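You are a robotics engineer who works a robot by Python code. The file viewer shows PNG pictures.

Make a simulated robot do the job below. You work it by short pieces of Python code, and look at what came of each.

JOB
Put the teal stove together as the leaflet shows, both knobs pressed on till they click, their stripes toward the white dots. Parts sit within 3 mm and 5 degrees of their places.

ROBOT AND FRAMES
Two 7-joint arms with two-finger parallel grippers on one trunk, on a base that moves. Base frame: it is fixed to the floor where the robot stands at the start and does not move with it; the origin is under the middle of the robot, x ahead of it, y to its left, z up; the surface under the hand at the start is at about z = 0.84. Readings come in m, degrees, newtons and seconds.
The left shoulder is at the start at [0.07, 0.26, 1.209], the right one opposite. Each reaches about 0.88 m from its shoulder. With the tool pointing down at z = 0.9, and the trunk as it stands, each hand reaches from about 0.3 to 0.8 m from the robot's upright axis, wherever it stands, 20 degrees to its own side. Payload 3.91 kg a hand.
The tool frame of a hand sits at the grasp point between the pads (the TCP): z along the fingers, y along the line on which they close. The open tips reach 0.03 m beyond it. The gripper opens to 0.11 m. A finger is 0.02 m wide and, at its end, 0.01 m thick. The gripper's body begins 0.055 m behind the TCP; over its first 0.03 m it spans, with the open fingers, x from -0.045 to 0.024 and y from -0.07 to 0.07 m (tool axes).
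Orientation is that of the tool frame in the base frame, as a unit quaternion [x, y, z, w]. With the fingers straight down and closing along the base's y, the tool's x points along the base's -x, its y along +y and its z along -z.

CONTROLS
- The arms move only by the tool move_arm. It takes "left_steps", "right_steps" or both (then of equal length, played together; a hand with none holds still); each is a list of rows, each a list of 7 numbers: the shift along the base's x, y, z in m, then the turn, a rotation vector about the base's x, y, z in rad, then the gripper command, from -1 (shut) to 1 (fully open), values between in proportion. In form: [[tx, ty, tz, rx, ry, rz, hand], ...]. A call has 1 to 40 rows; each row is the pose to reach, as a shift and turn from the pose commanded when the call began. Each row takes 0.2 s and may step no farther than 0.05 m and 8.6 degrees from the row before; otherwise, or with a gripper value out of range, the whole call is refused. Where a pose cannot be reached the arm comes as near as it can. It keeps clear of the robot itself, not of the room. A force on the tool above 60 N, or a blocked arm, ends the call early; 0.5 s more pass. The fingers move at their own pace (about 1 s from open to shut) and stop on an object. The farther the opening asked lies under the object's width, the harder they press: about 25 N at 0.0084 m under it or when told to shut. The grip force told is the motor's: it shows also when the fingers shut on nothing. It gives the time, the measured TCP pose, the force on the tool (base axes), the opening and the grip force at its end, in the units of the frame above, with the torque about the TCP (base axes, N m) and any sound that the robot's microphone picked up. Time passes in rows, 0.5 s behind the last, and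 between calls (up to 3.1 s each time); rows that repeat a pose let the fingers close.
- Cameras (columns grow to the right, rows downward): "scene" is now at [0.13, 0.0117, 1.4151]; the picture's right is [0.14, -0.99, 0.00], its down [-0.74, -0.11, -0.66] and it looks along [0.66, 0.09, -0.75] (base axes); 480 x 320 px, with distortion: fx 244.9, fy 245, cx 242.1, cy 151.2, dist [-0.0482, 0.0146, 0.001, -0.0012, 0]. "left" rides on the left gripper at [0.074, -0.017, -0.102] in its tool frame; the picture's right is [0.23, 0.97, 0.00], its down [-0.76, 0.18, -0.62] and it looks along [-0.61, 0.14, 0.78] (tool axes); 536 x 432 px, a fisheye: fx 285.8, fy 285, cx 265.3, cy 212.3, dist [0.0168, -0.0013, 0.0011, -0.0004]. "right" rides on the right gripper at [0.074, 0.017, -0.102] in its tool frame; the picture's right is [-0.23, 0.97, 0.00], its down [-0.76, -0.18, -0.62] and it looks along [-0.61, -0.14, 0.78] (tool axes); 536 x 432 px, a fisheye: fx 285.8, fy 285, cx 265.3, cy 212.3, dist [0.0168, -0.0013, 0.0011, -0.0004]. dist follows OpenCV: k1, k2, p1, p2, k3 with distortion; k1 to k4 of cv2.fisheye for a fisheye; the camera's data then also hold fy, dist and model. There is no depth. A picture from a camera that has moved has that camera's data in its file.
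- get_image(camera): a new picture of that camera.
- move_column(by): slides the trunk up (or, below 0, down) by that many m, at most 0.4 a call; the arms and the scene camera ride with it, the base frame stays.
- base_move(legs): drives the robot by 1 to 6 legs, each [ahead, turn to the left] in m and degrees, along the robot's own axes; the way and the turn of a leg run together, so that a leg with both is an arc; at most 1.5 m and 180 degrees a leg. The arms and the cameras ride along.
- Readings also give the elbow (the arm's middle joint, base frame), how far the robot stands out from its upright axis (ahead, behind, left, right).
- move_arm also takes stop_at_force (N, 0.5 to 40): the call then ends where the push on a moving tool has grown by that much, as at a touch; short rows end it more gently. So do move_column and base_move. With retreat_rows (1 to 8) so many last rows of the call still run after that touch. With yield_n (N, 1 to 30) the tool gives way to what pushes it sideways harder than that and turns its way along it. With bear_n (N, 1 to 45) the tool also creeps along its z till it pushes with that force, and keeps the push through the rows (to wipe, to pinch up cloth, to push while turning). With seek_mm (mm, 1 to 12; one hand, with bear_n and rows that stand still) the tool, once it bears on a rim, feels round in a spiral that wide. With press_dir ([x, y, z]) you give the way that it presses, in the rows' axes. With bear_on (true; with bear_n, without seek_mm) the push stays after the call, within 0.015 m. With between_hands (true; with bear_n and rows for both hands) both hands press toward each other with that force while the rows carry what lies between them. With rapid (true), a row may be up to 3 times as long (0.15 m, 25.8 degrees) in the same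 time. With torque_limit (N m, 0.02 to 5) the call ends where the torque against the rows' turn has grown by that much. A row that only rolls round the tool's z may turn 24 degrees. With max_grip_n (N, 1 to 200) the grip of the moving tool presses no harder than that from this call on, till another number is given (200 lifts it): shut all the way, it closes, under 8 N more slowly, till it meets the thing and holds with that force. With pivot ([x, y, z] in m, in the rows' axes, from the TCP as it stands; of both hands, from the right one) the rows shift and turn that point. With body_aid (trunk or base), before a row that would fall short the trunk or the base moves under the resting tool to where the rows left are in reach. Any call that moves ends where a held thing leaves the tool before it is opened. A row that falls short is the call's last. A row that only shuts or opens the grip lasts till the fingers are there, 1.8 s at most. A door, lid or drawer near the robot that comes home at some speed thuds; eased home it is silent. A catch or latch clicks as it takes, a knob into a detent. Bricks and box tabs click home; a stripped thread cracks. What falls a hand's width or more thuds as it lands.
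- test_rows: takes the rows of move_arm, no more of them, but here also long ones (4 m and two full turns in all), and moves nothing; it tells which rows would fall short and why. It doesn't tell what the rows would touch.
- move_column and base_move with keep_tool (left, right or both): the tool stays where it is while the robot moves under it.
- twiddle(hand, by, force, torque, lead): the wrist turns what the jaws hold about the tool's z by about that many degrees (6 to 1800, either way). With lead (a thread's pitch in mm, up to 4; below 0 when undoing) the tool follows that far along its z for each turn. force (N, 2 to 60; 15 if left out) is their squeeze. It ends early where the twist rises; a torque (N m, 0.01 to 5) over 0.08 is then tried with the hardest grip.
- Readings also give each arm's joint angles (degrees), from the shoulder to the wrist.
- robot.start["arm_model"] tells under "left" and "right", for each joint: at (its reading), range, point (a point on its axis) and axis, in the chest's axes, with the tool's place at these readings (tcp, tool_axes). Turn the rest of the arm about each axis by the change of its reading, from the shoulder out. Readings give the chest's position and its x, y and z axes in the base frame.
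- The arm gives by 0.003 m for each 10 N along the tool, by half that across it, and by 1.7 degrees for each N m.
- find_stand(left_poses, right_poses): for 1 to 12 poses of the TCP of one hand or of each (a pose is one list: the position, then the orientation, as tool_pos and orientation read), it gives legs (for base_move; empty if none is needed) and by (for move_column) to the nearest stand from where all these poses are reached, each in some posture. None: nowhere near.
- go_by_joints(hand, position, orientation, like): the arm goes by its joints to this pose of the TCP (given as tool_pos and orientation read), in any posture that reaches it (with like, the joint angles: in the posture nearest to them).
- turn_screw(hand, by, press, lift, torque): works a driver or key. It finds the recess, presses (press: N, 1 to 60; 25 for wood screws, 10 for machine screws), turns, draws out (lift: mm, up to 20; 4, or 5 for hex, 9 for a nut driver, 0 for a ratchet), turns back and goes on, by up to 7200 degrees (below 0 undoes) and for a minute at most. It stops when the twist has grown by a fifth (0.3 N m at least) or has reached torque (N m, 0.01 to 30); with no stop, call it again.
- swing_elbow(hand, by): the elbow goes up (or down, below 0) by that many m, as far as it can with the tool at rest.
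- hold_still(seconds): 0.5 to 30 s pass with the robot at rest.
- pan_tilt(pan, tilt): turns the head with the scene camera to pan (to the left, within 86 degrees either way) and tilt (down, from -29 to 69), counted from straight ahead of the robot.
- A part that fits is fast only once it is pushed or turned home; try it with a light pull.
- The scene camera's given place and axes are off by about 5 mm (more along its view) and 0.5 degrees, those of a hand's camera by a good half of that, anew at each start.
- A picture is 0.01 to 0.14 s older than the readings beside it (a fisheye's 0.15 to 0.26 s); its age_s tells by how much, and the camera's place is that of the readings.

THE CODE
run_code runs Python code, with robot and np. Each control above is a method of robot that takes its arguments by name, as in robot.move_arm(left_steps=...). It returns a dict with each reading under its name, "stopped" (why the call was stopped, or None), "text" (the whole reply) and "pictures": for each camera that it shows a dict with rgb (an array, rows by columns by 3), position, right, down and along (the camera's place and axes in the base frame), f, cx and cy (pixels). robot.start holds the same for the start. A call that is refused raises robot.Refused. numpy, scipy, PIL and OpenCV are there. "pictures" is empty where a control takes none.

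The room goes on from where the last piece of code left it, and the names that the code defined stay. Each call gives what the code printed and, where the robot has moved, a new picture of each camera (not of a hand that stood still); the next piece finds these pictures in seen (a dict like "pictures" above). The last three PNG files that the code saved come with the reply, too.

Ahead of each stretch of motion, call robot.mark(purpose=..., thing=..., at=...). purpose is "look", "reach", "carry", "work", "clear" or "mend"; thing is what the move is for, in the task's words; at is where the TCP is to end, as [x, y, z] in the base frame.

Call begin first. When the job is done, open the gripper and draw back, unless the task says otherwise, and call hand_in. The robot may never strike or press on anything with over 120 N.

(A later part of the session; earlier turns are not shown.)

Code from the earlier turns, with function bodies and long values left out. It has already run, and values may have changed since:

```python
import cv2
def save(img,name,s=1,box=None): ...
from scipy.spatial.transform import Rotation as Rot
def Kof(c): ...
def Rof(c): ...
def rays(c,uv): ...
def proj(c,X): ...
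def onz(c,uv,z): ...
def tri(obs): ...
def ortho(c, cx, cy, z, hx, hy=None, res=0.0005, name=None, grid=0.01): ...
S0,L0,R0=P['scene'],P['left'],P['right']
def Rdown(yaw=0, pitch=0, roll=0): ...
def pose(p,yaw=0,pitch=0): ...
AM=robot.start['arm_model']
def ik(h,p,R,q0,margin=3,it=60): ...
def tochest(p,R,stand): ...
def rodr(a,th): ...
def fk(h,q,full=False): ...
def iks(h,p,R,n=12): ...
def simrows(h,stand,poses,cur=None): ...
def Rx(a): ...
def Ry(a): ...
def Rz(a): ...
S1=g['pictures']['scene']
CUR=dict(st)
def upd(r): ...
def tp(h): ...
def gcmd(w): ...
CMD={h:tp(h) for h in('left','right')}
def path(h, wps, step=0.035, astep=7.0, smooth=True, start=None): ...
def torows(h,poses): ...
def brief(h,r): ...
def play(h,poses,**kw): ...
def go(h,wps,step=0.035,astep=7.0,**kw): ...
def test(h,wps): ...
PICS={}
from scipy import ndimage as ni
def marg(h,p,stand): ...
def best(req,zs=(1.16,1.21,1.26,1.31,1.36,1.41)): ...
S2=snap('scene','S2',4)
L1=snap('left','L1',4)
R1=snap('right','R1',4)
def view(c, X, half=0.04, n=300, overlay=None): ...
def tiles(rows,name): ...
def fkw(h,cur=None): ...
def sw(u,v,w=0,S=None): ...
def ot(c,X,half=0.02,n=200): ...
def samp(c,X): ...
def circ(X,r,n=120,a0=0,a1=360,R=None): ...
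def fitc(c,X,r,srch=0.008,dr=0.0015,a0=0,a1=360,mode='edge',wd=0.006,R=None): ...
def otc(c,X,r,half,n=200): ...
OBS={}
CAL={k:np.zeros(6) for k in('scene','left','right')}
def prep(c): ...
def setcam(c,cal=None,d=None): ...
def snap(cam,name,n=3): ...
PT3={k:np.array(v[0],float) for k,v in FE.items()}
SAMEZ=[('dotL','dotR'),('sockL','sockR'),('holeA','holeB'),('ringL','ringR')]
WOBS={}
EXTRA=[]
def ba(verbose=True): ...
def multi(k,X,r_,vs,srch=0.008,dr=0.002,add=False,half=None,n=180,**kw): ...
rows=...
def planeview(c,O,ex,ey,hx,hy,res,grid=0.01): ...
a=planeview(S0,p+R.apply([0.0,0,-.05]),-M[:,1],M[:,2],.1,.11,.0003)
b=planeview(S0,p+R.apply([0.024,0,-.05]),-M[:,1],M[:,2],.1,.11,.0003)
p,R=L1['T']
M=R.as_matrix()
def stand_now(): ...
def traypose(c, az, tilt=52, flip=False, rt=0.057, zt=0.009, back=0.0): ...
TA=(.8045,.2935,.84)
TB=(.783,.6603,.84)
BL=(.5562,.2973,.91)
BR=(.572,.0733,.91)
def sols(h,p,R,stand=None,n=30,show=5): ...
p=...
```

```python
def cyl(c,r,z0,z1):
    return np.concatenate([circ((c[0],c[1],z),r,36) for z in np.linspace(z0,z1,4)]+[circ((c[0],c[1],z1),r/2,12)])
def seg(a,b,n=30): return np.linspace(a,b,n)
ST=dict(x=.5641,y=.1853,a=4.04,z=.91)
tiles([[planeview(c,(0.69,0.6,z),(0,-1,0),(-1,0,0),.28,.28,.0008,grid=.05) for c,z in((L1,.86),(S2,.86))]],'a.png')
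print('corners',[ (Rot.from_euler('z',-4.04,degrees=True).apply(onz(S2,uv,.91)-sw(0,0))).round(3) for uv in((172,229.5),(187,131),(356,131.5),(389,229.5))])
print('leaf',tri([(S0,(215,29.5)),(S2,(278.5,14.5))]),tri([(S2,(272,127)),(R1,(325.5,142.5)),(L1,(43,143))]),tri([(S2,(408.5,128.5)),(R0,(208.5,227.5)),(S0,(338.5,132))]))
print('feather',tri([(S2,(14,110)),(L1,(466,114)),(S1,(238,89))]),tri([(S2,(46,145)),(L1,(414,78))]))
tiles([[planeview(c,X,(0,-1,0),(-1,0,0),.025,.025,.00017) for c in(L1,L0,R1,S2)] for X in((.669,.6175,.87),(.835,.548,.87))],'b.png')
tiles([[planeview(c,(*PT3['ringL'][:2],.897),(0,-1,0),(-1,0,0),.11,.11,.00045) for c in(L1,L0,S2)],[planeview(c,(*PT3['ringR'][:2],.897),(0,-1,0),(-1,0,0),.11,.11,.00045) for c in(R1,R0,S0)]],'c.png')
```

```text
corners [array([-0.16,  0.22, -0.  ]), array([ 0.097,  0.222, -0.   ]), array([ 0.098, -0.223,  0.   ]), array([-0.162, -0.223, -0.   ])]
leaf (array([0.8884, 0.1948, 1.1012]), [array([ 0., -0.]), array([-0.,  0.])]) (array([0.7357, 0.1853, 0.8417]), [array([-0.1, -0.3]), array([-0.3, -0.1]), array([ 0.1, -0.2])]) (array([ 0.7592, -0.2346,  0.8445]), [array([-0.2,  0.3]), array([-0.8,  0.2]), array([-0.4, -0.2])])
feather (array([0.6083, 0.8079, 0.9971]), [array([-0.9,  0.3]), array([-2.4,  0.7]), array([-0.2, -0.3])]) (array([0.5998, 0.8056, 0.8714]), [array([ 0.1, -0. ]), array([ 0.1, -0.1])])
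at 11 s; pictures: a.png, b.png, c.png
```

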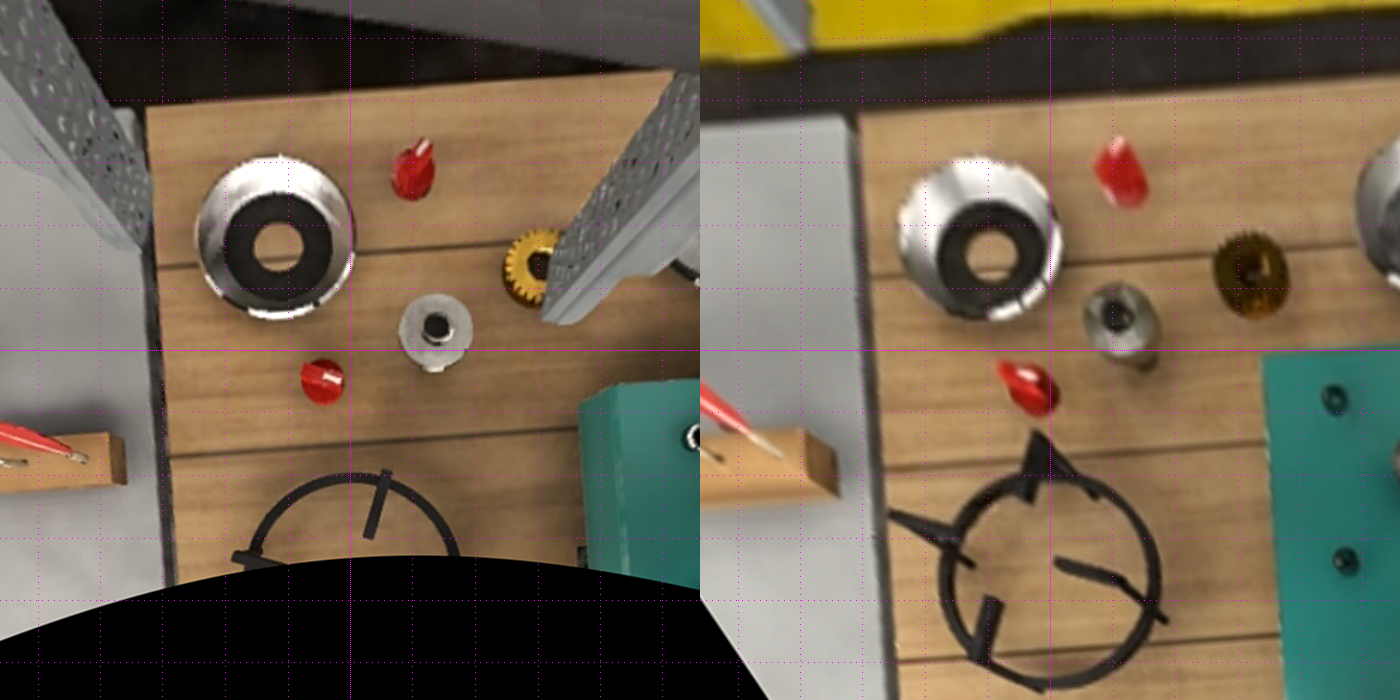

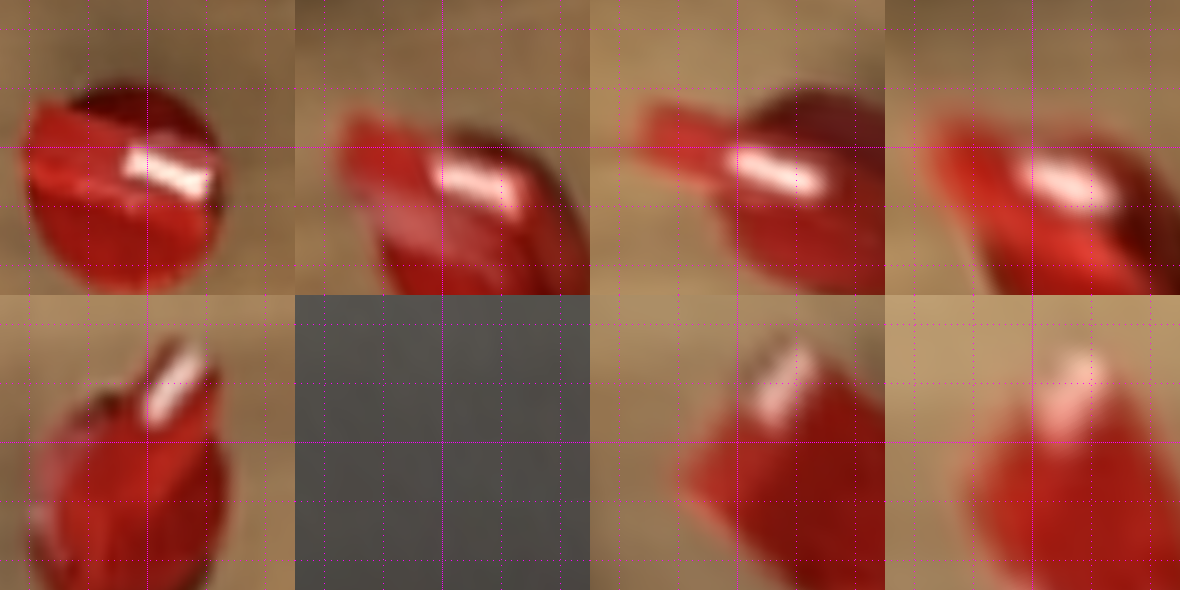

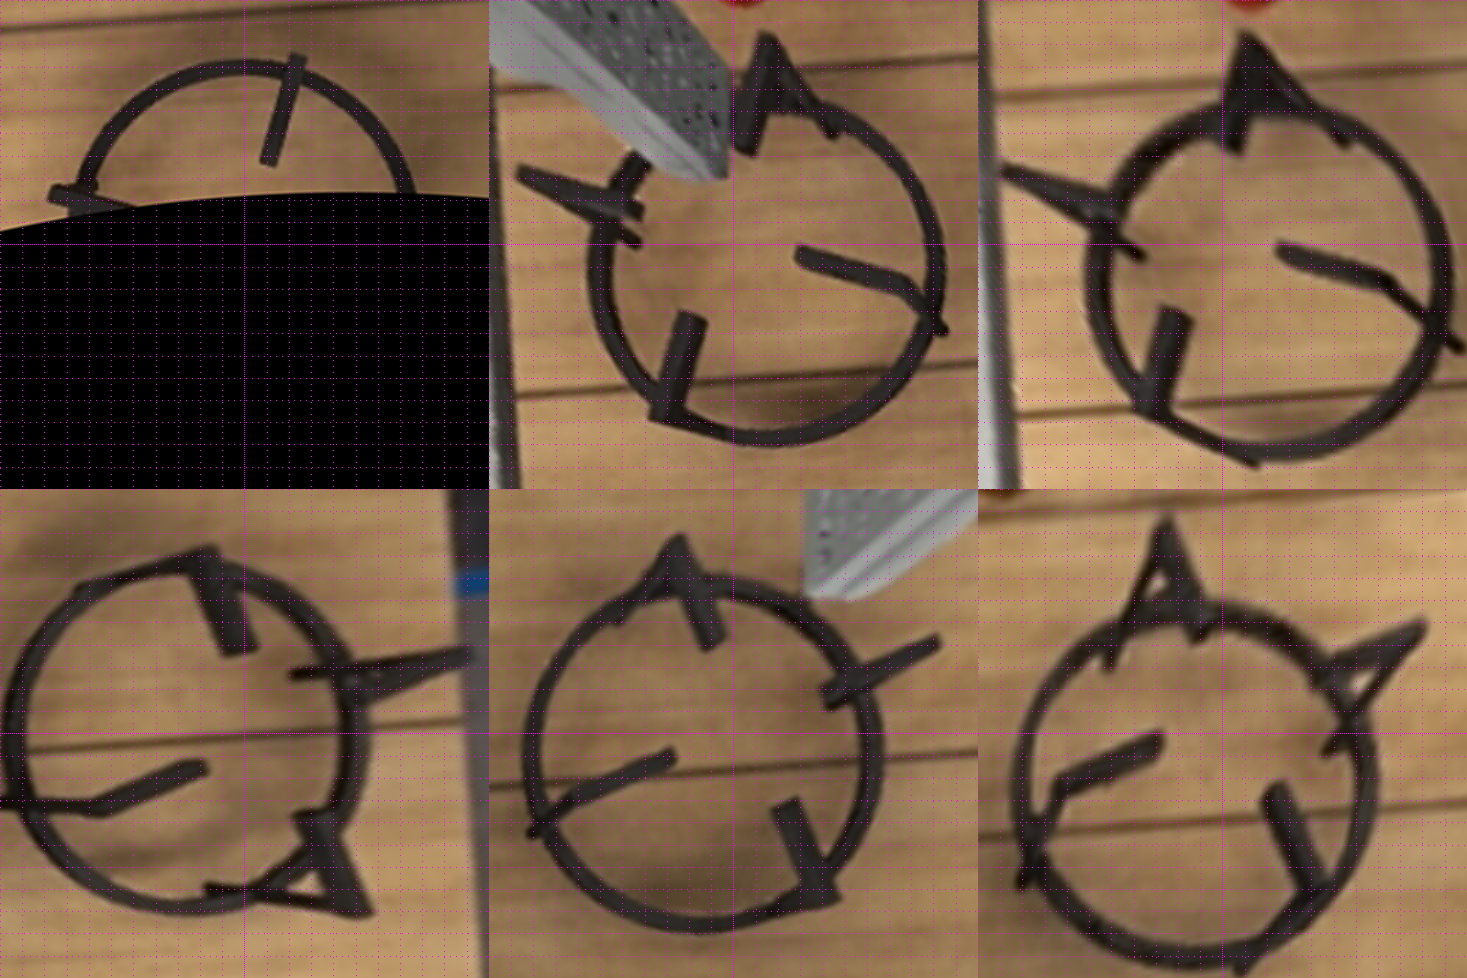

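```python
def jpath(h,p,R,seed):
    q,e=ik(h,*tochest(p,R.as_matrix(),stand_now()),seed);print(h,q.round(),round(e,4))
    q0=np.array(CUR[h+'_joint angles'])
    for s in np.linspace(0,1,7):
        cur=dict(CUR);cur[h+'_joint angles']=q0+(q-q0)*s;pp,RR=fkw(h,cur);print('  ',pp,RR.apply([0,0,1]).round(2))
    return q
pR=np.array([0.62,-0.21,1.08]);qR=jpath('right',pR,Rdown(4),[115,25,-130,105,-50,25,140])
pL=np.array([0.655,0.605,1.08]);qL=jpath('left',pL,Rdown(-287),[115,45,-130,100,-55,25,-130])
```

```text
right [ 131.   32. -142.   90.  -63.   33.  126.] 0.0003
   [0.5667 0.1394 1.2107] [ 0.  0. -1.]
   [0.5965 0.0894 1.2034] [ 0.02  0.03 -1.  ]
   [0.6196 0.0341 1.1898] [ 0.04  0.05 -1.  ]
   [ 0.6344 -0.025   1.1701] [ 0.05  0.05 -1.  ]
   [ 0.64   -0.0864  1.1446] [ 0.05  0.04 -1.  ]
   [ 0.6353 -0.1486  1.1142] [ 0.03  0.02 -1.  ]
   [ 0.6198 -0.2099  1.0799] [ 0. -0. -1.]
left [ 139.   52. -138.  108.  -76.   24. -141.] 0.0001
   [0.6269 0.5983 1.147 ] [-0.  0. -1.]
   [0.5785 0.7204 1.1387] [ 0.11 -0.14 -0.98]
   [0.5489 0.7409 1.0646] [ 0.13 -0.36 -0.92]
   [0.564  0.6786 0.9984] [ 0.06 -0.54 -0.84]
   [0.5957 0.5973 0.9803] [-0.07 -0.55 -0.83]
   [0.6265 0.5624 1.0057] [-0.12 -0.35 -0.93]
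   [0.6549 0.6049 1.0798] [-0. -0. -1.]
at 11 s; pictures: none, as the robot has not moved
```

```python
def byj(h,p,R,like):
    r=upd(robot.go_by_joints(hand=h,position=[float(v) for v in p],orientation=[float(v) for v in R.as_quat()],like=[float(v) for v in like]))
    CMD[h]=tp(h) if r['stopped'] else (np.array(p,float),R);brief(h,r);return r
robot.mark(purpose='reach',thing='small burner body',at=pR.tolist())
byj('right',pR,Rdown(4),qR)
pL=np.array([0.645,0.59,1.11])
robot.mark(purpose='reach',thing='first knob',at=[0.667,0.6215,0.888])
byj('left',pL,Rdown(-287),[125,60,-130,108,-72,20,-138])
R2=snap('right','R2');L2=snap('left','L2');S3=snap('scene','S3')
save(L2['rgb'],'b.png',2.8,(0,0,536,300));save(R2['rgb'],'c.png',2.8,(0,0,536,300))
```

```text
right t 17.4 pos [ 0.62   -0.2099  1.0799] ypr [3.8 0.  0.1] F [-0.5, -0.7, 0.3] T [-0.01, 0.03, 0.0] w 0.1101 gf 0.1 q [128.3, 34.0, -136.7, 88.7, -67.7, 31.4, 124.6] chest z 1.21 | stopped: None
left t 23.6 pos [0.645  0.5903 1.1087] ypr [73.2 -0.1 -0.2] F [-0.3, 0.1, -0.6] T [0.03, -0.03, 0.0] w 0.11 gf 0.1 q [138.8, 52.7, -129.7, 109.3, -82.5, 26.2, -138.9] chest z 1.2085 | stopped: None
at 24 s; pictures: scene, right, left, b.png, c.png
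```

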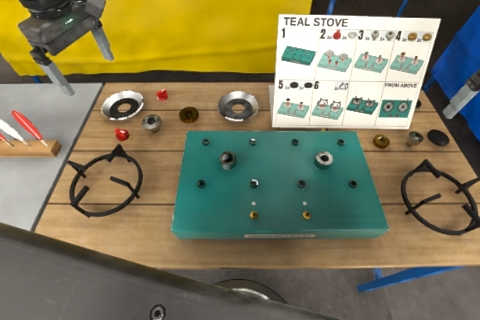

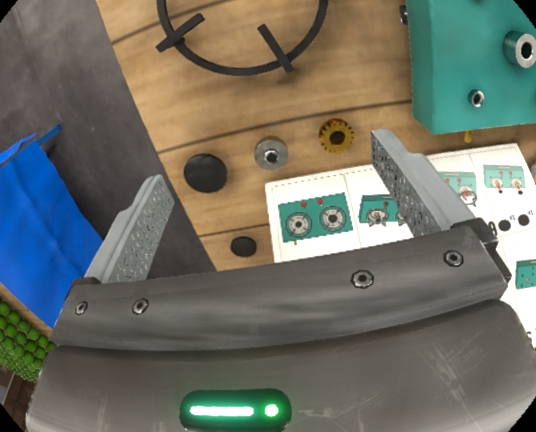

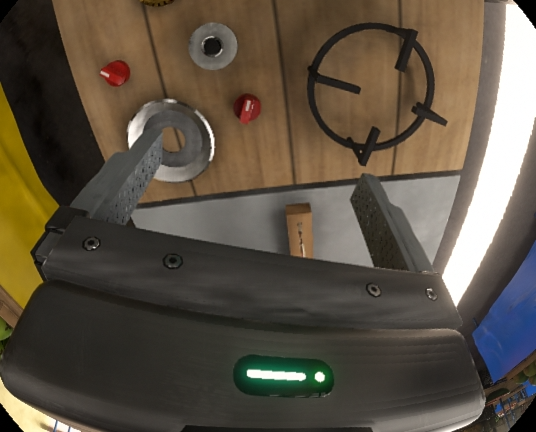

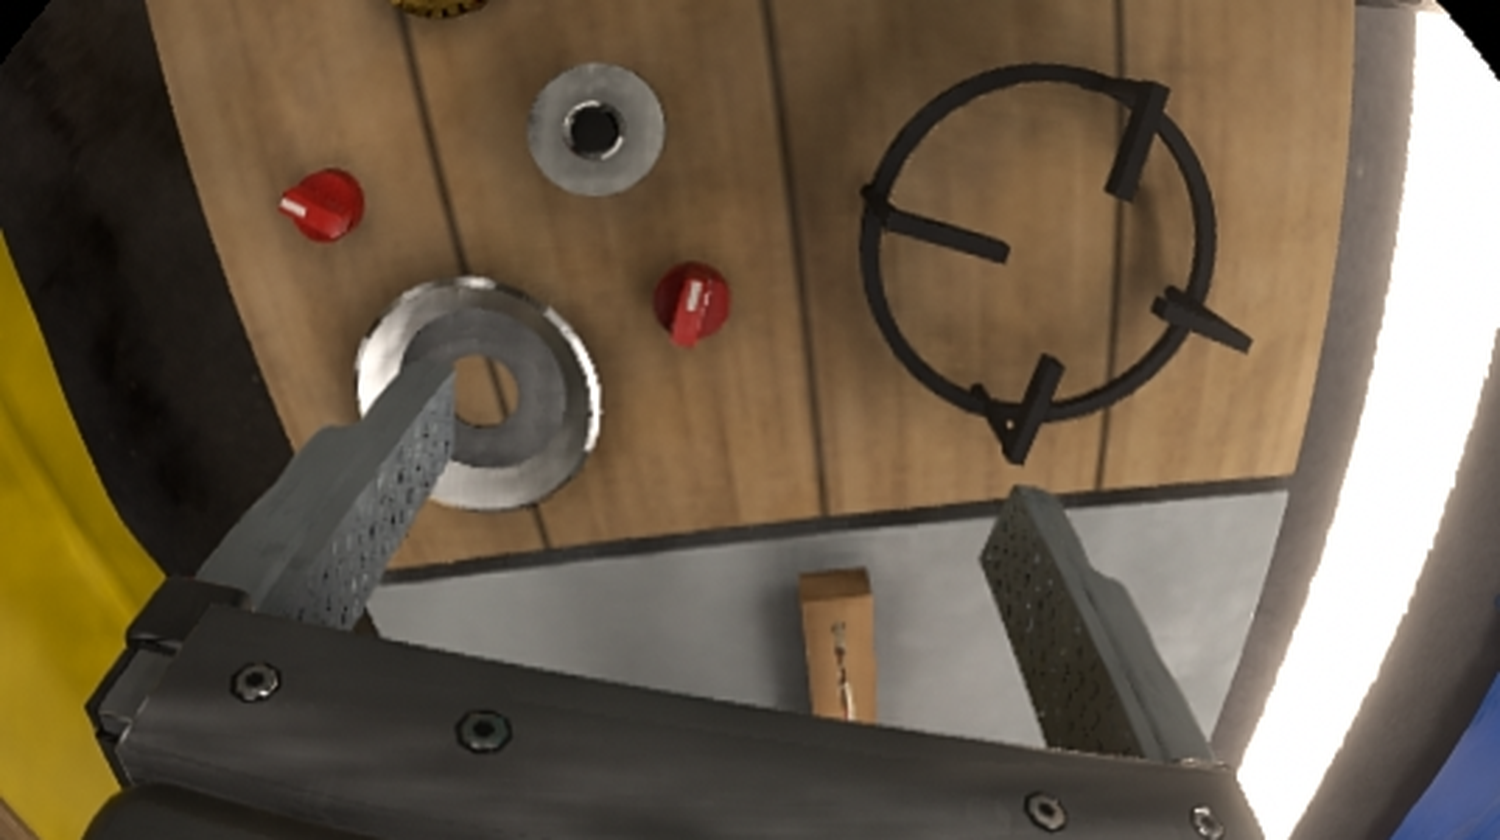

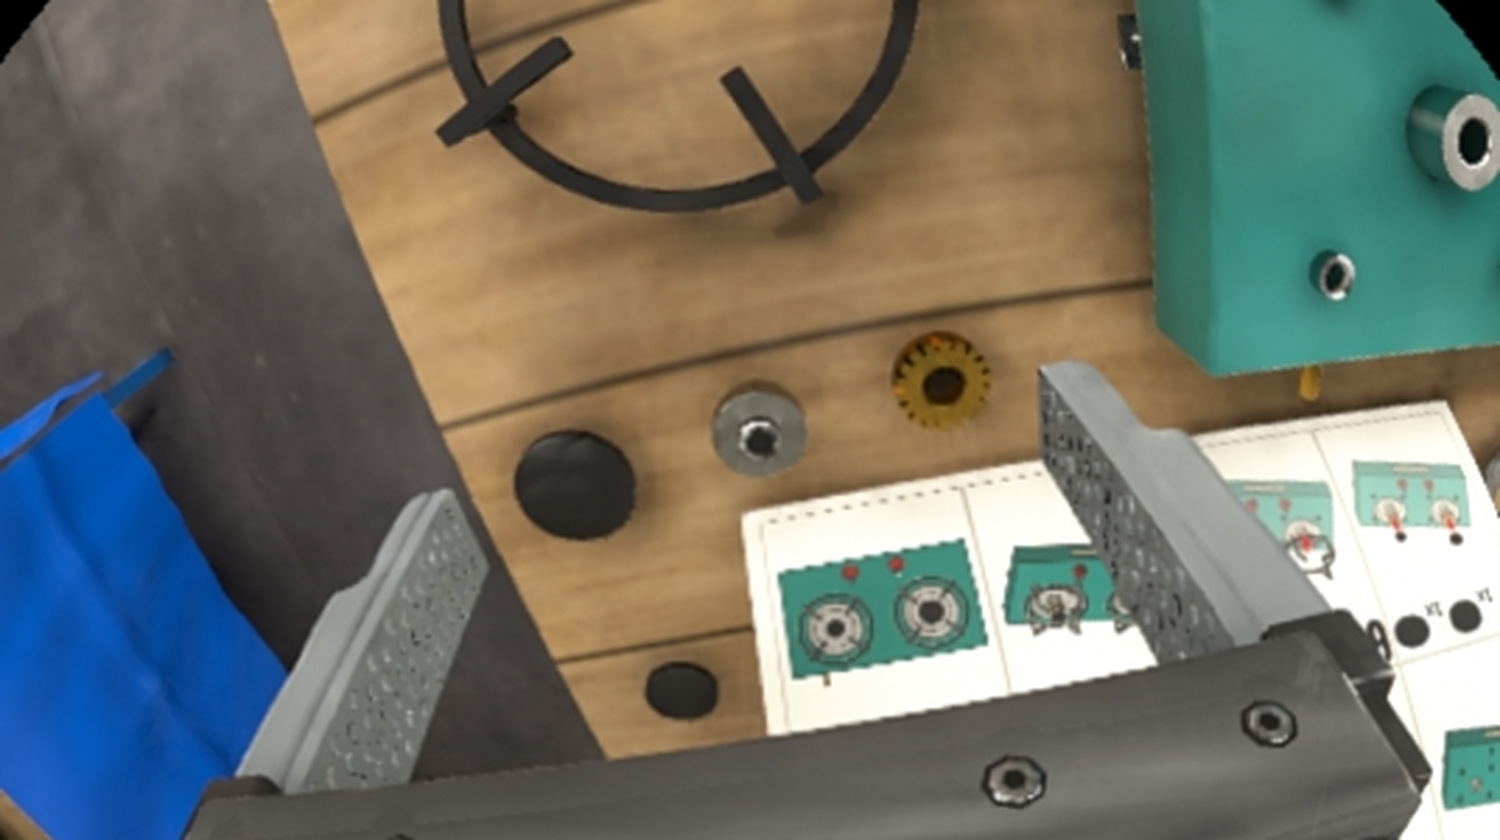

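```python
def stripe(c,X,R=None,half=0.011):
    R=R or Rot.identity();s=np.arange(-half,half,.0002);U,V=np.meshgrid(s,s)
    Pp=np.array(X)+R.apply(np.c_[U.ravel(),V.ravel(),0*U.ravel()]);col=samp(c,Pp)
    b=col[:,2].reshape(U.shape)*(np.hypot(U,V)<half);m=b>(b.max()+40)/2
    lab,_=ni.label(m);m=lab==lab.flat[np.argmax(b)]
    pts=np.c_[U[m],V[m]];mu=pts.mean(0);w,v=np.linalg.eigh(np.cov(pts.T))
    return np.array(X)+R.apply([*mu,0]),np.degrees(np.arctan2(v[1,1],v[0,1]))%180,np.sqrt(12*w)
for k,X in(('str1',(.6645,.6135,.871)),('str2',(.844,.544,.871))):
    PT3[k]=np.array(X)
    for v in('S0','S2','S3','L0','L1','L2','R1'):
        if k=='str2' and v=='L0': continue
        C,a,sz=stripe(PICS[v],X);OBS[v,k]=proj(PICS[v],C)[0];print(k,v,C,round(a,1),sz)
SAMEZ.append(('str1','str2'));SAMEZ.append(('bodyLtop','bodyStop'))
rows=[multi('bodyLtop',(.698,.534,.88),.028,'L0 L1 L2 R1',dr=.001,add=True,srch=.004)+multi('rimB',(.783,.660,.855),.0653,'S2 L1 L2',dr=.001,add=True,srch=.004),
multi('bodyStop',(.699,-.216,.88),.02,'S2 R0 R2',dr=.001,add=True,srch=.004)+multi('capL',(.728,-.31,.848),.031,'S0 S2 S3 R2',dr=.001,add=True),
multi('ringL',PT3['ringL'],.0825,'L2 L1 S3',mode='dark',add=True,dr=.0002)+multi('ringR',PT3['ringR'],.0825,'R2 S3',mode='dark',add=True,dr=.0002)+multi('sockR',PT3['sockR'],.0192,'R2 S3',dr=.0005,add=True),
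multi('dotL',PT3['dotL'],.004,'S3',add=True)+multi('dotR',PT3['dotR'],.004,'S3',add=True)+multi('holeB',PT3['holeB'],.02,'S3 L2',dr=.0003,srch=.004,add=True)+multi('capS',(.875,-.288,.848),.024,'S0 R2',dr=.003)]
for k in(('L1','ringL'),('R2','ringR'),('L2','holeB')): WOBS[k]=.4
tiles(rows,'a.png')
# finger edges
FOBS=[]
def finger_edges(name,zs=np.linspace(-.01,.022,9),which=((-1,-1),(-1,1),(1,-1),(1,1)),rng_=.0035):
    c=PICS[name];p,R=c['T'];g=c['w']/2
    for s,e in which:
        xs=np.arange(-rng_,rng_,.0001)+e*.01
        prof=np.array([samp(c,p+R.apply(np.c_[np.full(len(zs),x),np.full(len(zs),s*g),zs])) for x in xs])
        d=np.median(np.linalg.norm(prof[6:]-prof[:-6],axis=2),1);i=np.argmax(d)+3
        print(name,s,e,round(xs[i],4),round(d.max()))
        FOBS.append((name,s,e,proj(c,p+R.apply([xs[i],s*g,zs.mean()]))[0]))
CAL['left'][:2]=[-.0004,.0019];setcam(L2);setcam(L1)
finger_edges('L1',np.linspace(-.015,.015,20),rng_=.002);finger_edges('R2',np.linspace(-.015,.015,20))
p,R=R2['T'];M=R.as_matrix()
tiles([[planeview(R2,p+R.apply([0,s*.055,0]),M[:,0],M[:,2],.03,.05,.00015) for s in(-1,1)]],'b.png')
```

```text
str1 S0 [0.6611 0.6097 0.871 ] 58.3 [0.0065 0.0108]
str1 S2 [0.6619 0.6108 0.871 ] 67.8 [0.0055 0.0126]
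str1 S3 [0.6619 0.6119 0.871 ] 68.3 [0.0057 0.0127]
str1 L0 [0.662  0.6111 0.871 ] 72.0 [0.0046 0.0134]
str1 L1 [0.6643 0.6139 0.871 ] 70.1 [0.0041 0.0139]
str1 L2 [0.6696 0.6164 0.871 ] 72.8 [0.0036 0.0118]
str1 R1 [0.6644 0.61   0.871 ] 71.3 [0.0043 0.0139]
str2 S0 [0.8452 0.5437 0.871 ] 74.3 [0.0165 0.0199]
str2 S2 [0.8461 0.5441 0.871 ] 79.5 [0.0151 0.0182]
str2 S3 [0.8454 0.5438 0.871 ] 94.4 [0.0146 0.0165]
str2 L1 [0.8441 0.5437 0.871 ] 143.4 [0.004  0.0126]
str2 L2 [0.8498 0.547  0.871 ] 141.4 [0.0038 0.0124]
str2 R1 [0.8446 0.5393 0.871 ] 147.0 [0.006  0.0131]
bodyLtop [0.7004 0.5359 0.8777] r [0.0281 0.0281 0.0281 0.0281] res [0.9, 1.4, 2.9, 0.6]
rimB [0.787  0.6631 0.8517] r [0.0659 0.0659 0.066 ] res [0.2, 1.7, 2.4]
bodyStop [ 0.7001 -0.217   0.8788] r [0.0197 0.02   0.0201] res [0.1, 0.4, 0.4]
capL [ 0.7284 -0.3109  0.8485] r [0.0309 0.0313 0.0314 0.0311] res [0.1, 0.3, 0.1, 0.3]
ringL [0.5065 0.6    0.8607] r [0.0832 0.0829 0.0832] res [2.2, 2.3, 0.2]
ringR [ 0.5188 -0.2187  0.8615] r [0.0833 0.083 ] res [0.2, 0.1]
sockR [0.5725 0.074  0.9314] r [0.0192 0.0195] res [0.4, 0.2]
dotL [0.4571 0.2335 0.9098] 0.0037
dotR [0.4649 0.1236 0.9098] 0.0038
holeB [0.7914 0.6688 0.833 ] r [0.0206 0.0201] res [0.2, 0.4]
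capS [ 0.8828 -0.2899  0.8412] r [0.0252 0.0238] res [0.3, 0.6]
L1 -1 -1 -0.0093 28
L1 -1 1 0.0101 36
L1 1 -1 -0.0099 60
L1 1 1 0.0095 51
R2 -1 -1 -0.0075 40
R2 -1 1 0.0121 37
R2 1 -1 -0.007 67
R2 1 1 0.0123 53
at 24 s; pictures: a.png, b.png
```

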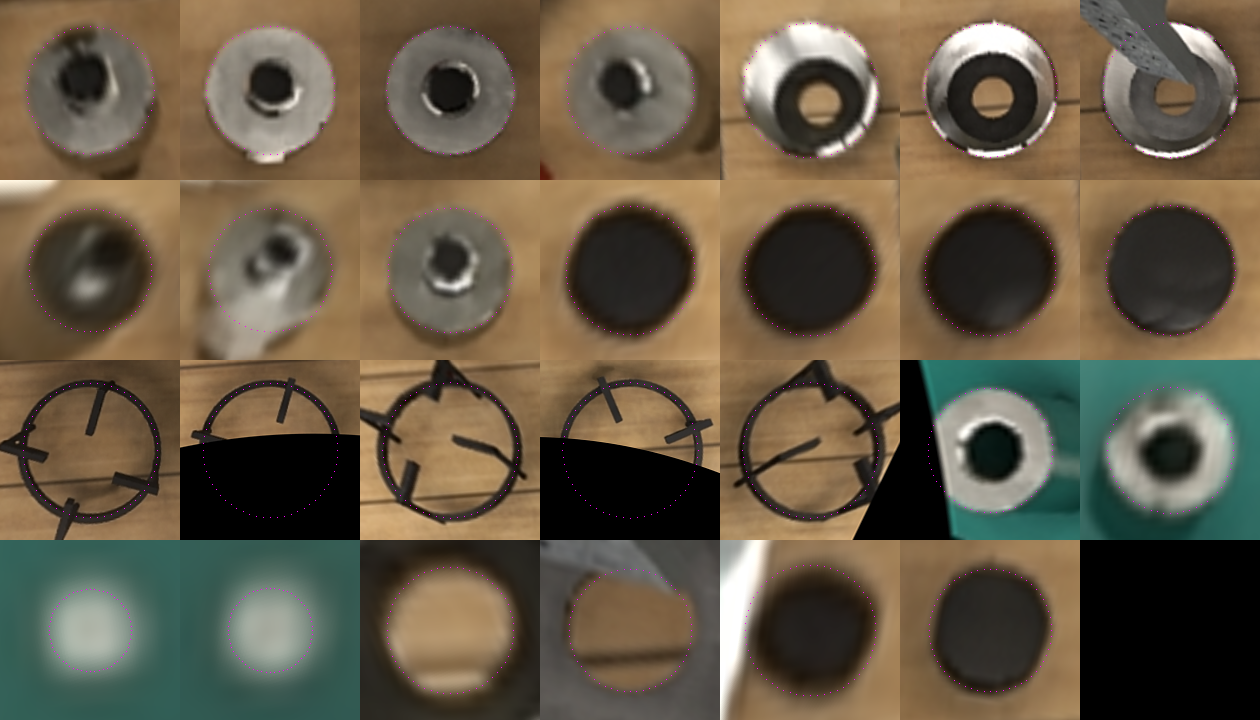

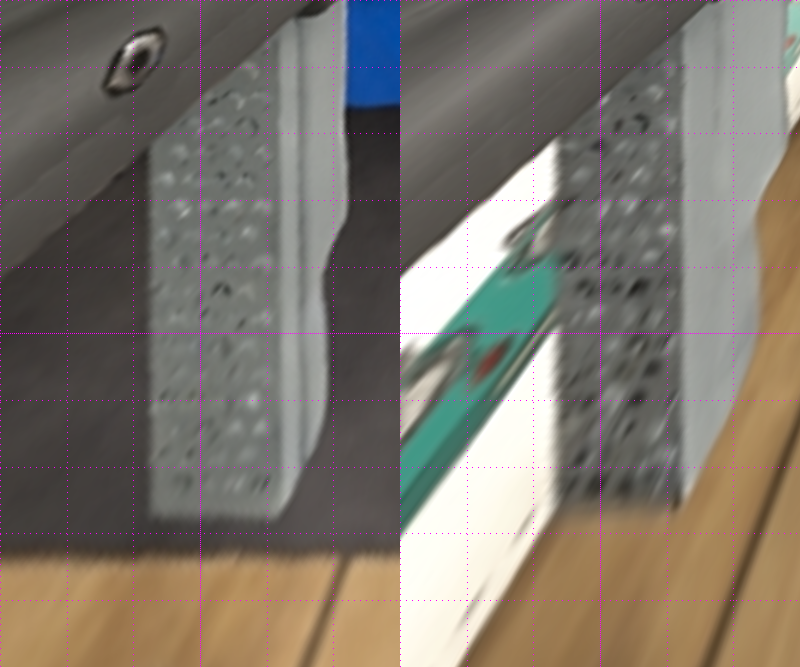

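```python
for v in('S0','S2','S3'): OBS.pop((v,'str2'),None)
def fres():
    out=[]
    for name,s,e,uv in FOBS:
        c=PICS[name];p,R=c['T'];o=R.inv().apply(c['position']-p);d=R.inv().apply(rays(c,uv)[0])
        n=np.array([d[1],-d[0]]);n/=np.linalg.norm(n)
        out.append(n@(np.array([e*.0098,s*(c['w']/2+.0002)])-o[:2])/.0004)
    return out
EXTRA[:]=[fres]
ba();print(np.round(fres(),1))
```

```text
scene [ 1.1  0.2  2.6 -0.8  7.   1.9] +- [1.1 1.7 1.3 2.6 1.9 1.8]
left [-0.3  1.5 -4.4  3.   2.  -0.1] +- [0.4 0.4 1.4 1.8 1.7 1.3]
right [-3.6 -0.5  3.5 -0.4  1.3 -1.3] +- [0.4 0.3 1.4 2.  1.5 1.3]
bodyLtop [0.7005 0.5377 0.8771] [0.6 0.5 1.6] {'L0': 0.2, 'L1': 0.0, 'L2': 0.1, 'R1': 0.1}
bodyStop [ 0.7026 -0.2168  0.877 ] [1.  0.8 1.6] {'R0': 0.2, 'R2': 0.1, 'S2': 0.2}
capL [ 0.7312 -0.3109  0.8465] [1.5 1.3 2.2] {'R2': 0.0, 'S0': 0.0, 'S2': 0.0, 'S3': 0.0}
dotL [0.4588 0.2338 0.9082] [0.5 0.5 1.5] {'L0': 0.1, 'R0': 0.0, 'S0': 0.0, 'S1': 0.1, 'S2': 0.0, 'S3': 0.0}
dotR [0.4669 0.1235 0.9081] [0.6 0.5 1.5] {'L0': 0.1, 'R0': 0.0, 'R1': 0.1, 'S0': 0.1, 'S1': 0.1, 'S2': 0.1, 'S3': 0.1}
holeA [0.8087 0.296  0.8384] [1.5 0.8 2. ] {'S0': 0.1, 'S1': 0.2, 'S2': 0.0}
holeB [0.7859 0.6652 0.8384] [1.  0.9 2. ] {'L1': 0.1, 'L2': 0.5, 'R1': 0.1, 'S0': 0.2, 'S2': 0.1, 'S3': 0.1}
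rimB [0.7865 0.6654 0.851 ] [1.1 1.  2.3] {'L1': 0.2, 'L2': 0.1, 'S2': 0.2}
ringL [0.5057 0.601  0.8612] [0.6 0.6 1.5] {'L0': 0.1, 'L1': 0.4, 'L2': 0.2, 'S0': 0.2, 'S1': 0.1, 'S2': 0.1, 'S3': 0.1}
ringR [ 0.5207 -0.2188  0.8611] [0.9 0.9 1.5] {'R0': 0.1, 'R1': 0.1, 'R2': 0.2, 'S0': 0.0, 'S2': 0.1, 'S3': 0.1}
sockL [0.5578 0.2986 0.9296] [0.5 0.5 1.5] {'L1': 0.1, 'R0': 0.0, 'R1': 0.1, 'S0': 0.1, 'S1': 0.2, 'S2': 0.0}
sockR [0.5741 0.074  0.9296] [0.6 0.5 1.5] {'L0': 0.2, 'R0': 0.0, 'R1': 0.1, 'R2': 0.2, 'S0': 0.1, 'S1': 0.1, 'S2': 0.1, 'S3': 0.1}
str1 [0.6676 0.6178 0.8639] [0.6 0.6 1.7] {'L0': 0.0, 'L1': 0.0, 'L2': 0.2, 'R1': 0.1, 'S0': 0.2, 'S2': 0.1, 'S3': 0.1}
str2 [0.851  0.5469 0.8639] [0.9 0.7 1.7] {'L1': 0.2, 'L2': 0.2, 'R1': 0.1}
{'L0': [0.3, -0.1, 0.5, -1.0, -0.5, 0.6], 'L1': [0.1, 0.8, 0.6, 0.9, -0.6, -0.1], 'L2': [-0.2, -1.3, -0.7, -1.3, 0.4, -0.3], 'R0': [-0.0, 0.1, 0.3, 0.1, -0.2, -0.3], 'R1': [-0.1, 0.7, 0.0, 0.6, 0.0, 0.4], 'R2': [-0.1, -0.1, -0.6, -0.7, 0.0, 0.1], 'S0': [-0.1, -0.5, 0.1, -1.0, 0.1, -0.7], 'S1': [-0.3, -0.3, -0.1, 1.2, 0.8, -0.4], 'S2': [0.3, 0.2, -0.0, -0.5, 0.3, 0.1], 'S3': [0.2, 0.2, -0.1, -0.5, 0.0, 0.2]}
[ 0.2  0.4 -0.8 -0.5  0.1  0.2 -0.7 -0.4]
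at 24 s; pictures: none, as the robot has not moved
```

```python
TIPS=[]
for name,s in(('R2',-1),('L1',1),('L2',1)):
    c=PICS[name];p,R=c['T'];zs=np.arange(.024,.036,.0001);xs=np.linspace(-.006,.006,12)
    prof=np.array([samp(c,p+R.apply(np.c_[xs,np.full(12,s*.0552),np.full(12,z)])) for z in zs])
    d=np.median(np.linalg.norm(prof[8:]-prof[:-8],axis=2),1);i=np.argmax(d)+4;print(name,zs[i],d.max())
    TIPS.append((name,s,proj(c,p+R.apply([0,s*.0552,zs[i]]))[0]))
def tres():
    out=[]
    for name,s,uv in TIPS:
        c=PICS[name];p,R=c['T'];o=R.inv().apply(c['position']-p);d=R.inv().apply(rays(c,uv)[0])
        t=np.linalg.norm(np.array([0,s*.0552])-o[:2])/np.linalg.norm(d[:2]);out.append((o[2]+t*d[2]-.03)/.0008)
    return out
EXTRA[:]=[fres,tres];ba(False);print(np.round(tres(),1),{k:PT3[k] for k in('str1','str2','holeB','dotL','dotR')})
def uvec(a): return np.array([np.cos(np.radians(a)),np.sin(np.radians(a)),0])
K1=PT3['str1']-0.008*uvec(-108);print(K1)
robot.mark(purpose='reach',thing='first knob',at=[K1[0],K1[1],0.884])
go('left',[((K1[0],K1[1],0.915),Rdown(-288),0.032)])
L3=snap('left','L3')
tiles([[planeview(L3,K1,uvec(-108+90),uvec(-108),.03,.03,.0001),view(L3,K1-[0,0,.01],.03,600)]],'a.png')
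print(stripe(L3,PT3['str1']),L3['T'][0])
```

```text
R2 0.03469999999999994 46.733845
L1 0.02889999999999997 24.973495
L2 0.027999999999999976 44.819183
scene [ 0.7  0.   1.6 -0.3  8.1  0.8] +- [1.1 1.6 0.9 2.6 1.9 1.8]
left [ 0.   1.5 -4.1  2.2  1.4 -1.4] +- [0.4 0.4 0.6 1.8 1.7 1.3]
right [-3.9 -0.6  1.5 -0.8  0.5 -3.1] +- [0.4 0.3 0.7 2.  1.5 1.2]
[ 2.4 -0.4 -1.6] {'str1': array([0.6673, 0.6173, 0.8648]), 'str2': array([0.8506, 0.5467, 0.8648]), 'holeB': array([0.7855, 0.6645, 0.8394]), 'dotL': array([0.459 , 0.2336, 0.9088]), 'dotR': array([0.4672, 0.1231, 0.9088])}
[0.6698 0.6249 0.8648]
left t 25.7 pos [0.6707 0.6248 0.9151] ypr [71.8 -0.2 -0.1] F [-0.8, -0.3, 0.7] T [0.02, -0.05, 0.01] w 0.0315 gf 0.2 q [110.9, 57.7, -129.6, 101.6, -66.5, 6.7, -147.1] chest z 1.2094 | stopped: None
   > left joints allow a turn about the tool's z of: [20.0, -320.0]
(array([0.6665, 0.6168, 0.8648]), np.float64(71.37265868747146), array([0.0038, 0.0137])) [0.6711 0.6255 0.9156]
at 26 s; pictures: scene, left, a.png
```

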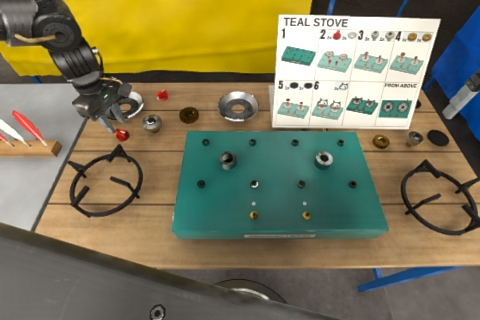

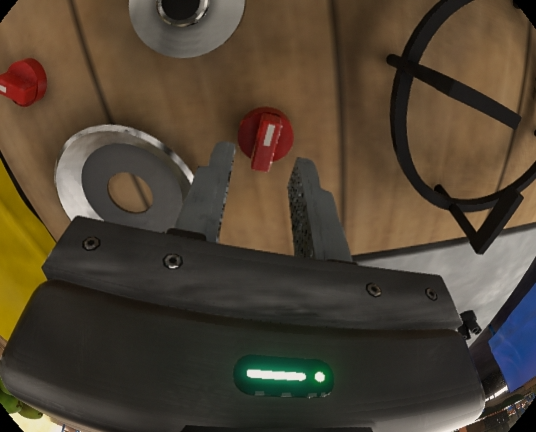

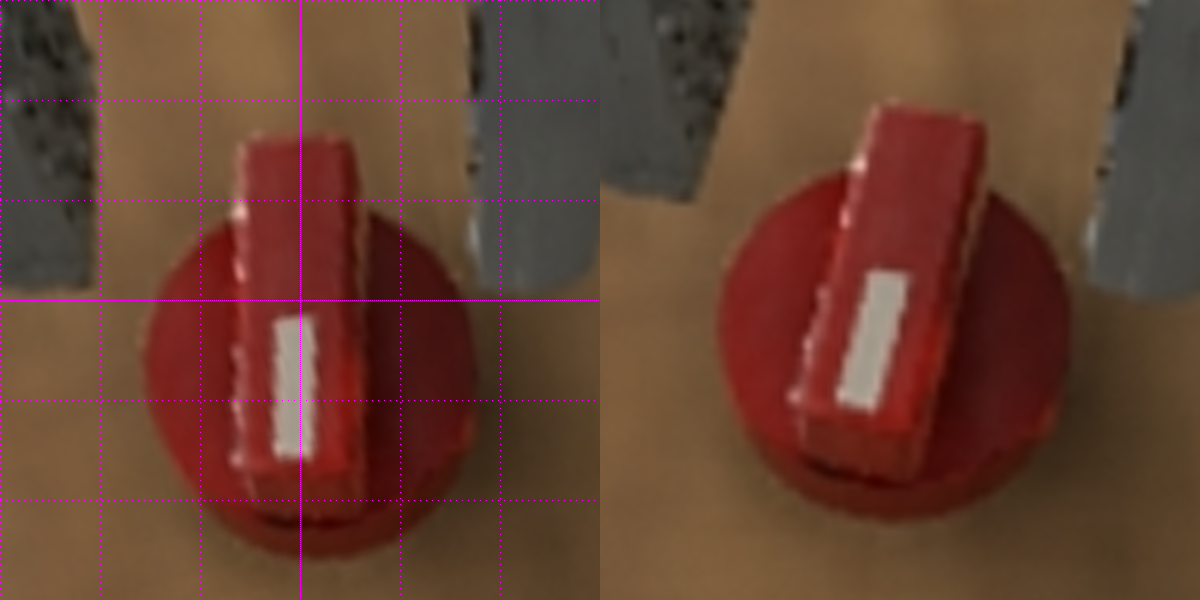

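```python
c=R2;p,R=c['T'];zs=np.arange(.022,.031,.0001);xs=np.linspace(-.006,.006,12)
prof=np.array([samp(c,p+R.apply(np.c_[xs,np.full(12,-.0552),np.full(12,z)])) for z in zs])
d=np.median(np.linalg.norm(prof[8:]-prof[:-8],axis=2),1);i=np.argmax(d)+4;TIPS[0]=('R2',-1,proj(c,p+R.apply([0,-.0552,zs[i]]))[0])
OBS['L3','str1']=proj(L3,stripe(L3,PT3['str1'])[0])[0]
rows=[multi('holeB',PT3['holeB'],.02,'L3',dr=.001,srch=.004,add=True,n=400)+multi('bodyLtop',PT3['bodyLtop'],.028,'L3',dr=.0002,srch=.004,n=400)]
ba(False);print(np.round(tres(),1),{k:PT3[k] for k in('str1','str2','holeB','dotL','dotR')},L3['d'])
def corr(h,c):
    # commanded minus actual at picture c
    return CMD[h][0]-c['T'][0]
K1=PT3['str1']-0.0085*uvec(-108.5);off=corr('left',L3);print(K1,off)
g=np.array([K1[0],K1[1],K1[2]-0.0125+0.03])+off
go('left',[(g,Rdown(-288.3))],step=.015)
def grip(h,w,**kw):
    p,R=CMD[h];return play(h,[(p,R,gcmd(w))],**kw)
grip('left',0)
robot.mark(purpose='carry',thing='first knob',at=[0.44,0.121,0.955])
go('left',[(g+[0,0,.06],)])
L4=snap('left','L4')
tiles(rows,'b.png')
p,R=L4['T'];M=R.as_matrix()
tiles([[planeview(L4,p+R.apply([0,0,.0175]),-M[:,1],M[:,0],.03,.03,.0001),view(L3,PT3['holeB'],.075,800)[100:700]]],'a.png')
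```

```text
holeB [0.7856 0.664  0.8394] 0.0201
bodyLtop [0.6997 0.5363 0.8781] 0.0282
scene [ 0.9  1.2  3.5 -0.3  7.3  1.7] +- [1.1 1.5 0.9 2.5 1.9 1.8]
left [-0.4  1.5 -3.   3.   2.  -0.3] +- [0.4 0.4 0.6 1.7 1.6 1.3]
right [-3.5 -0.5  4.4 -0.4  1.5 -1.4] +- [0.4 0.3 0.7 2.  1.4 1.1]
[-0.2  0.4 -0.7] {'str1': array([0.667 , 0.6172, 0.8637]), 'str2': array([0.8502, 0.5465, 0.8637]), 'holeB': array([0.7855, 0.6644, 0.8382]), 'dotL': array([0.4587, 0.2338, 0.9073]), 'dotR': array([0.4669, 0.1236, 0.9073])} [ 0.0004  0.0004 -0.0003  0.0001  0.0001  0.0004]
[0.6697 0.6253 0.8637] [-0.0017 -0.001  -0.0003]
left t 26.8 pos [0.6682 0.6246 0.8812] ypr [71.8 -0.2 -0.1] F [-0.2, 0.2, -0.2] T [-0.03, 0.01, -0.01] w 0.0315 gf 0.1 q [104.1, 58.0, -126.2, 100.1, -64.9, 3.4, -148.1] chest z 1.209 | stopped: None
   > left joints allow a turn about the tool's z of: [20.0, -320.0]
left t 27.5 pos [0.6682 0.6244 0.8812] ypr [71.8 -0.2 -0.1] F [-0.2, 0.0, -1.1] T [-0.01, 0.04, -0.02] w 0.011 gf 25.1 q [104.1, 58.0, -126.2, 100.1, -64.9, 3.4, -148.1] chest z 1.209 | stopped: None
   > left_mean force: [-0.18, 0.32, 0.15]
   > right_mean force: [-0.11, 0.08, -0.11]
   > left joints allow a turn about the tool's z of: [20.0, -320.0]
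left t 28.6 pos [0.6687 0.6239 0.9403] ypr [71.8 -0.2 -0.1] F [-0.6, -0.7, -0.6] T [0.0, 0.0, 0.02] w 0.011 gf 25.0 q [111.5, 59.2, -123.9, 102.8, -72.8, 7.4, -147.0] chest z 1.209 | stopped: None
   > left joints allow a turn about the tool's z of: [30.0, -320.0]
at 29 s; pictures: scene, left, b.png, a.png
```

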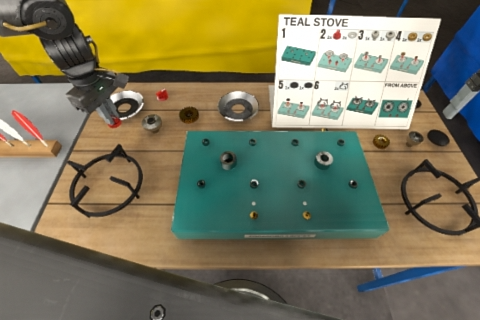

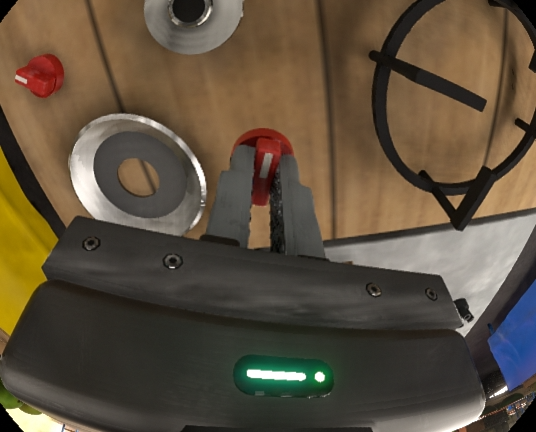

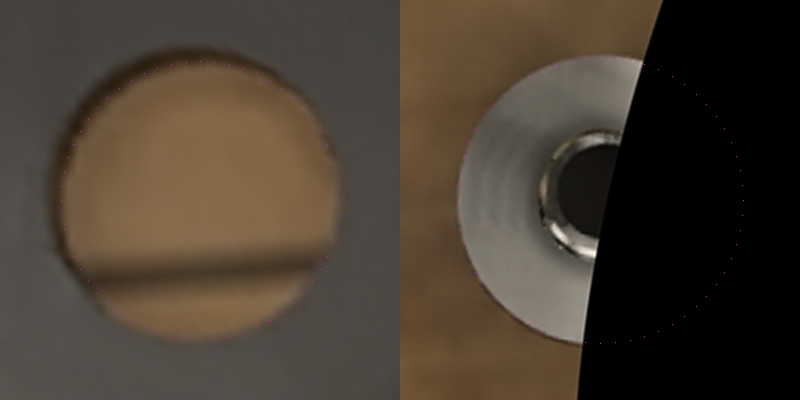

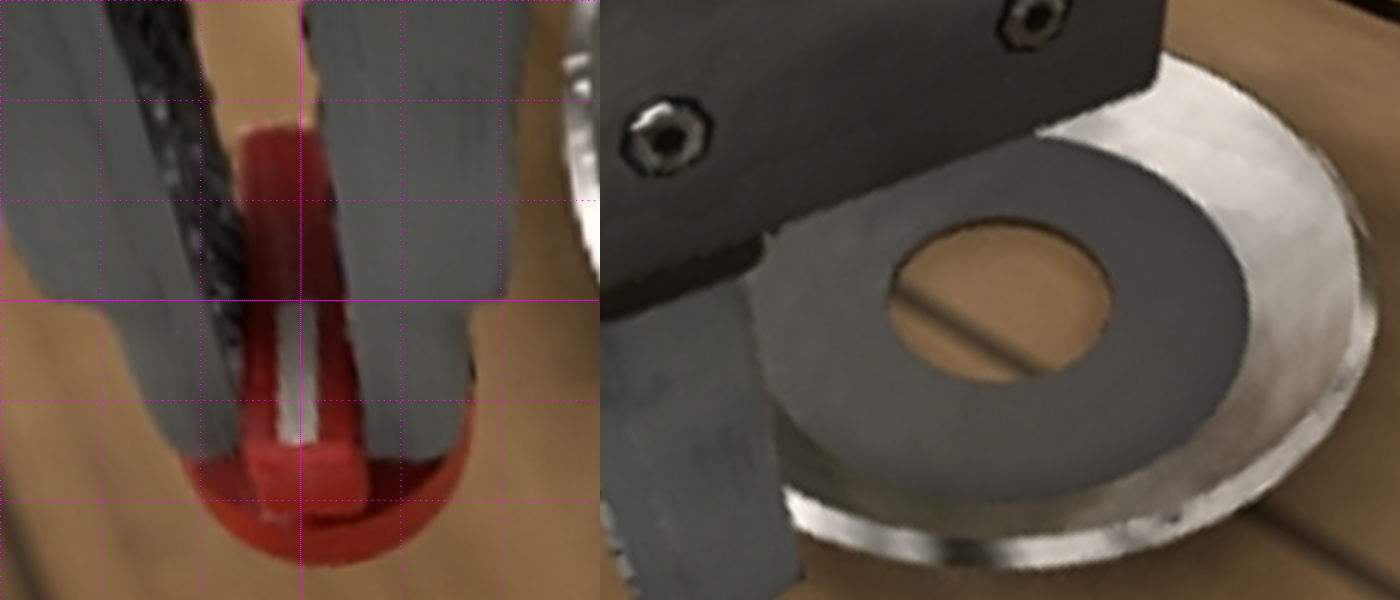

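```python
def restove():
    m=(PT3['sockL']+PT3['sockR'])/2;d=PT3['sockL']-PT3['sockR']
    ST.update(x=m[0],y=m[1],a=np.degrees(np.arctan2(d[1],d[0]))-90,z=PT3['dotL'][2]);print(ST)
restove()
rows=[multi('colR',sw(-.135,-.055,.003),.008,'S2 S3 L0 R0',srch=.004,dr=.001),multi('colL',sw(-.135,.055,.003),.008,'S2 S3 L0 R0',srch=.004,dr=.001)]
_prep=prep
def prep(c):
    if 'p0' in c: return
    _prep(c);h=c['cam']
    if h!='scene':
        c['cmd']=CMD[h]
        if np.linalg.norm(CMD[h][0]-c['T0'][0])<.003 and np.linalg.norm(CUR[h+'_ft_force'])<4:
            c['T0']=((c['T0'][0]+CMD[h][0])/2,c['T0'][1])
sp=sw(-.135,-.055,0);Rk=Rdown(ST['a']-180)
hov=sp+[0,0,.044+.05]-.014*uvec(ST['a'])
w=[((.62,.52,1.02),Rdown(-265)),(hov+[.02,.05,.03],Rdown(-185)),(hov,Rk)]
t=test('left',w)
if 'short' not in t:
    go('left',w)
    L5=snap('left','L5')
    tiles([[view(L5,sp,.03,600),view(L5,sw(-.135,.055,0),.03,600)]],'a.png')
```

```text
{'x': np.float64(0.5658847755436971), 'y': np.float64(0.18634081325698035), 'a': np.float64(4.159913678851112), 'z': np.float64(0.9073122587909094)}
colR [0.4396 0.1217 0.9093] r [0.0079 0.0081 0.0079 0.0081] res [0.2, 0.1, 0.2, 0.3]
colL [0.4318 0.232  0.9094] r [0.0082 0.0082 0.008  0.0082] res [0.1, 0.1, 0.2, 0.1]
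every row is in reach
left t 32.9 pos [0.4195 0.1185 1.0007] ypr [-175.9   -0.    -0.1] F [-0.4, 0.1, -0.2] T [-0.01, 0.01, -0.01] w 0.011 gf 25.5 q [115.6, -15.6, -100.8, 114.5, -63.7, 15.2, 55.0] chest z 1.2094 | stopped: None
   > left joints allow a turn about the tool's z of: [200.0, -120.0]
at 33 s; pictures: scene, left, a.png
```

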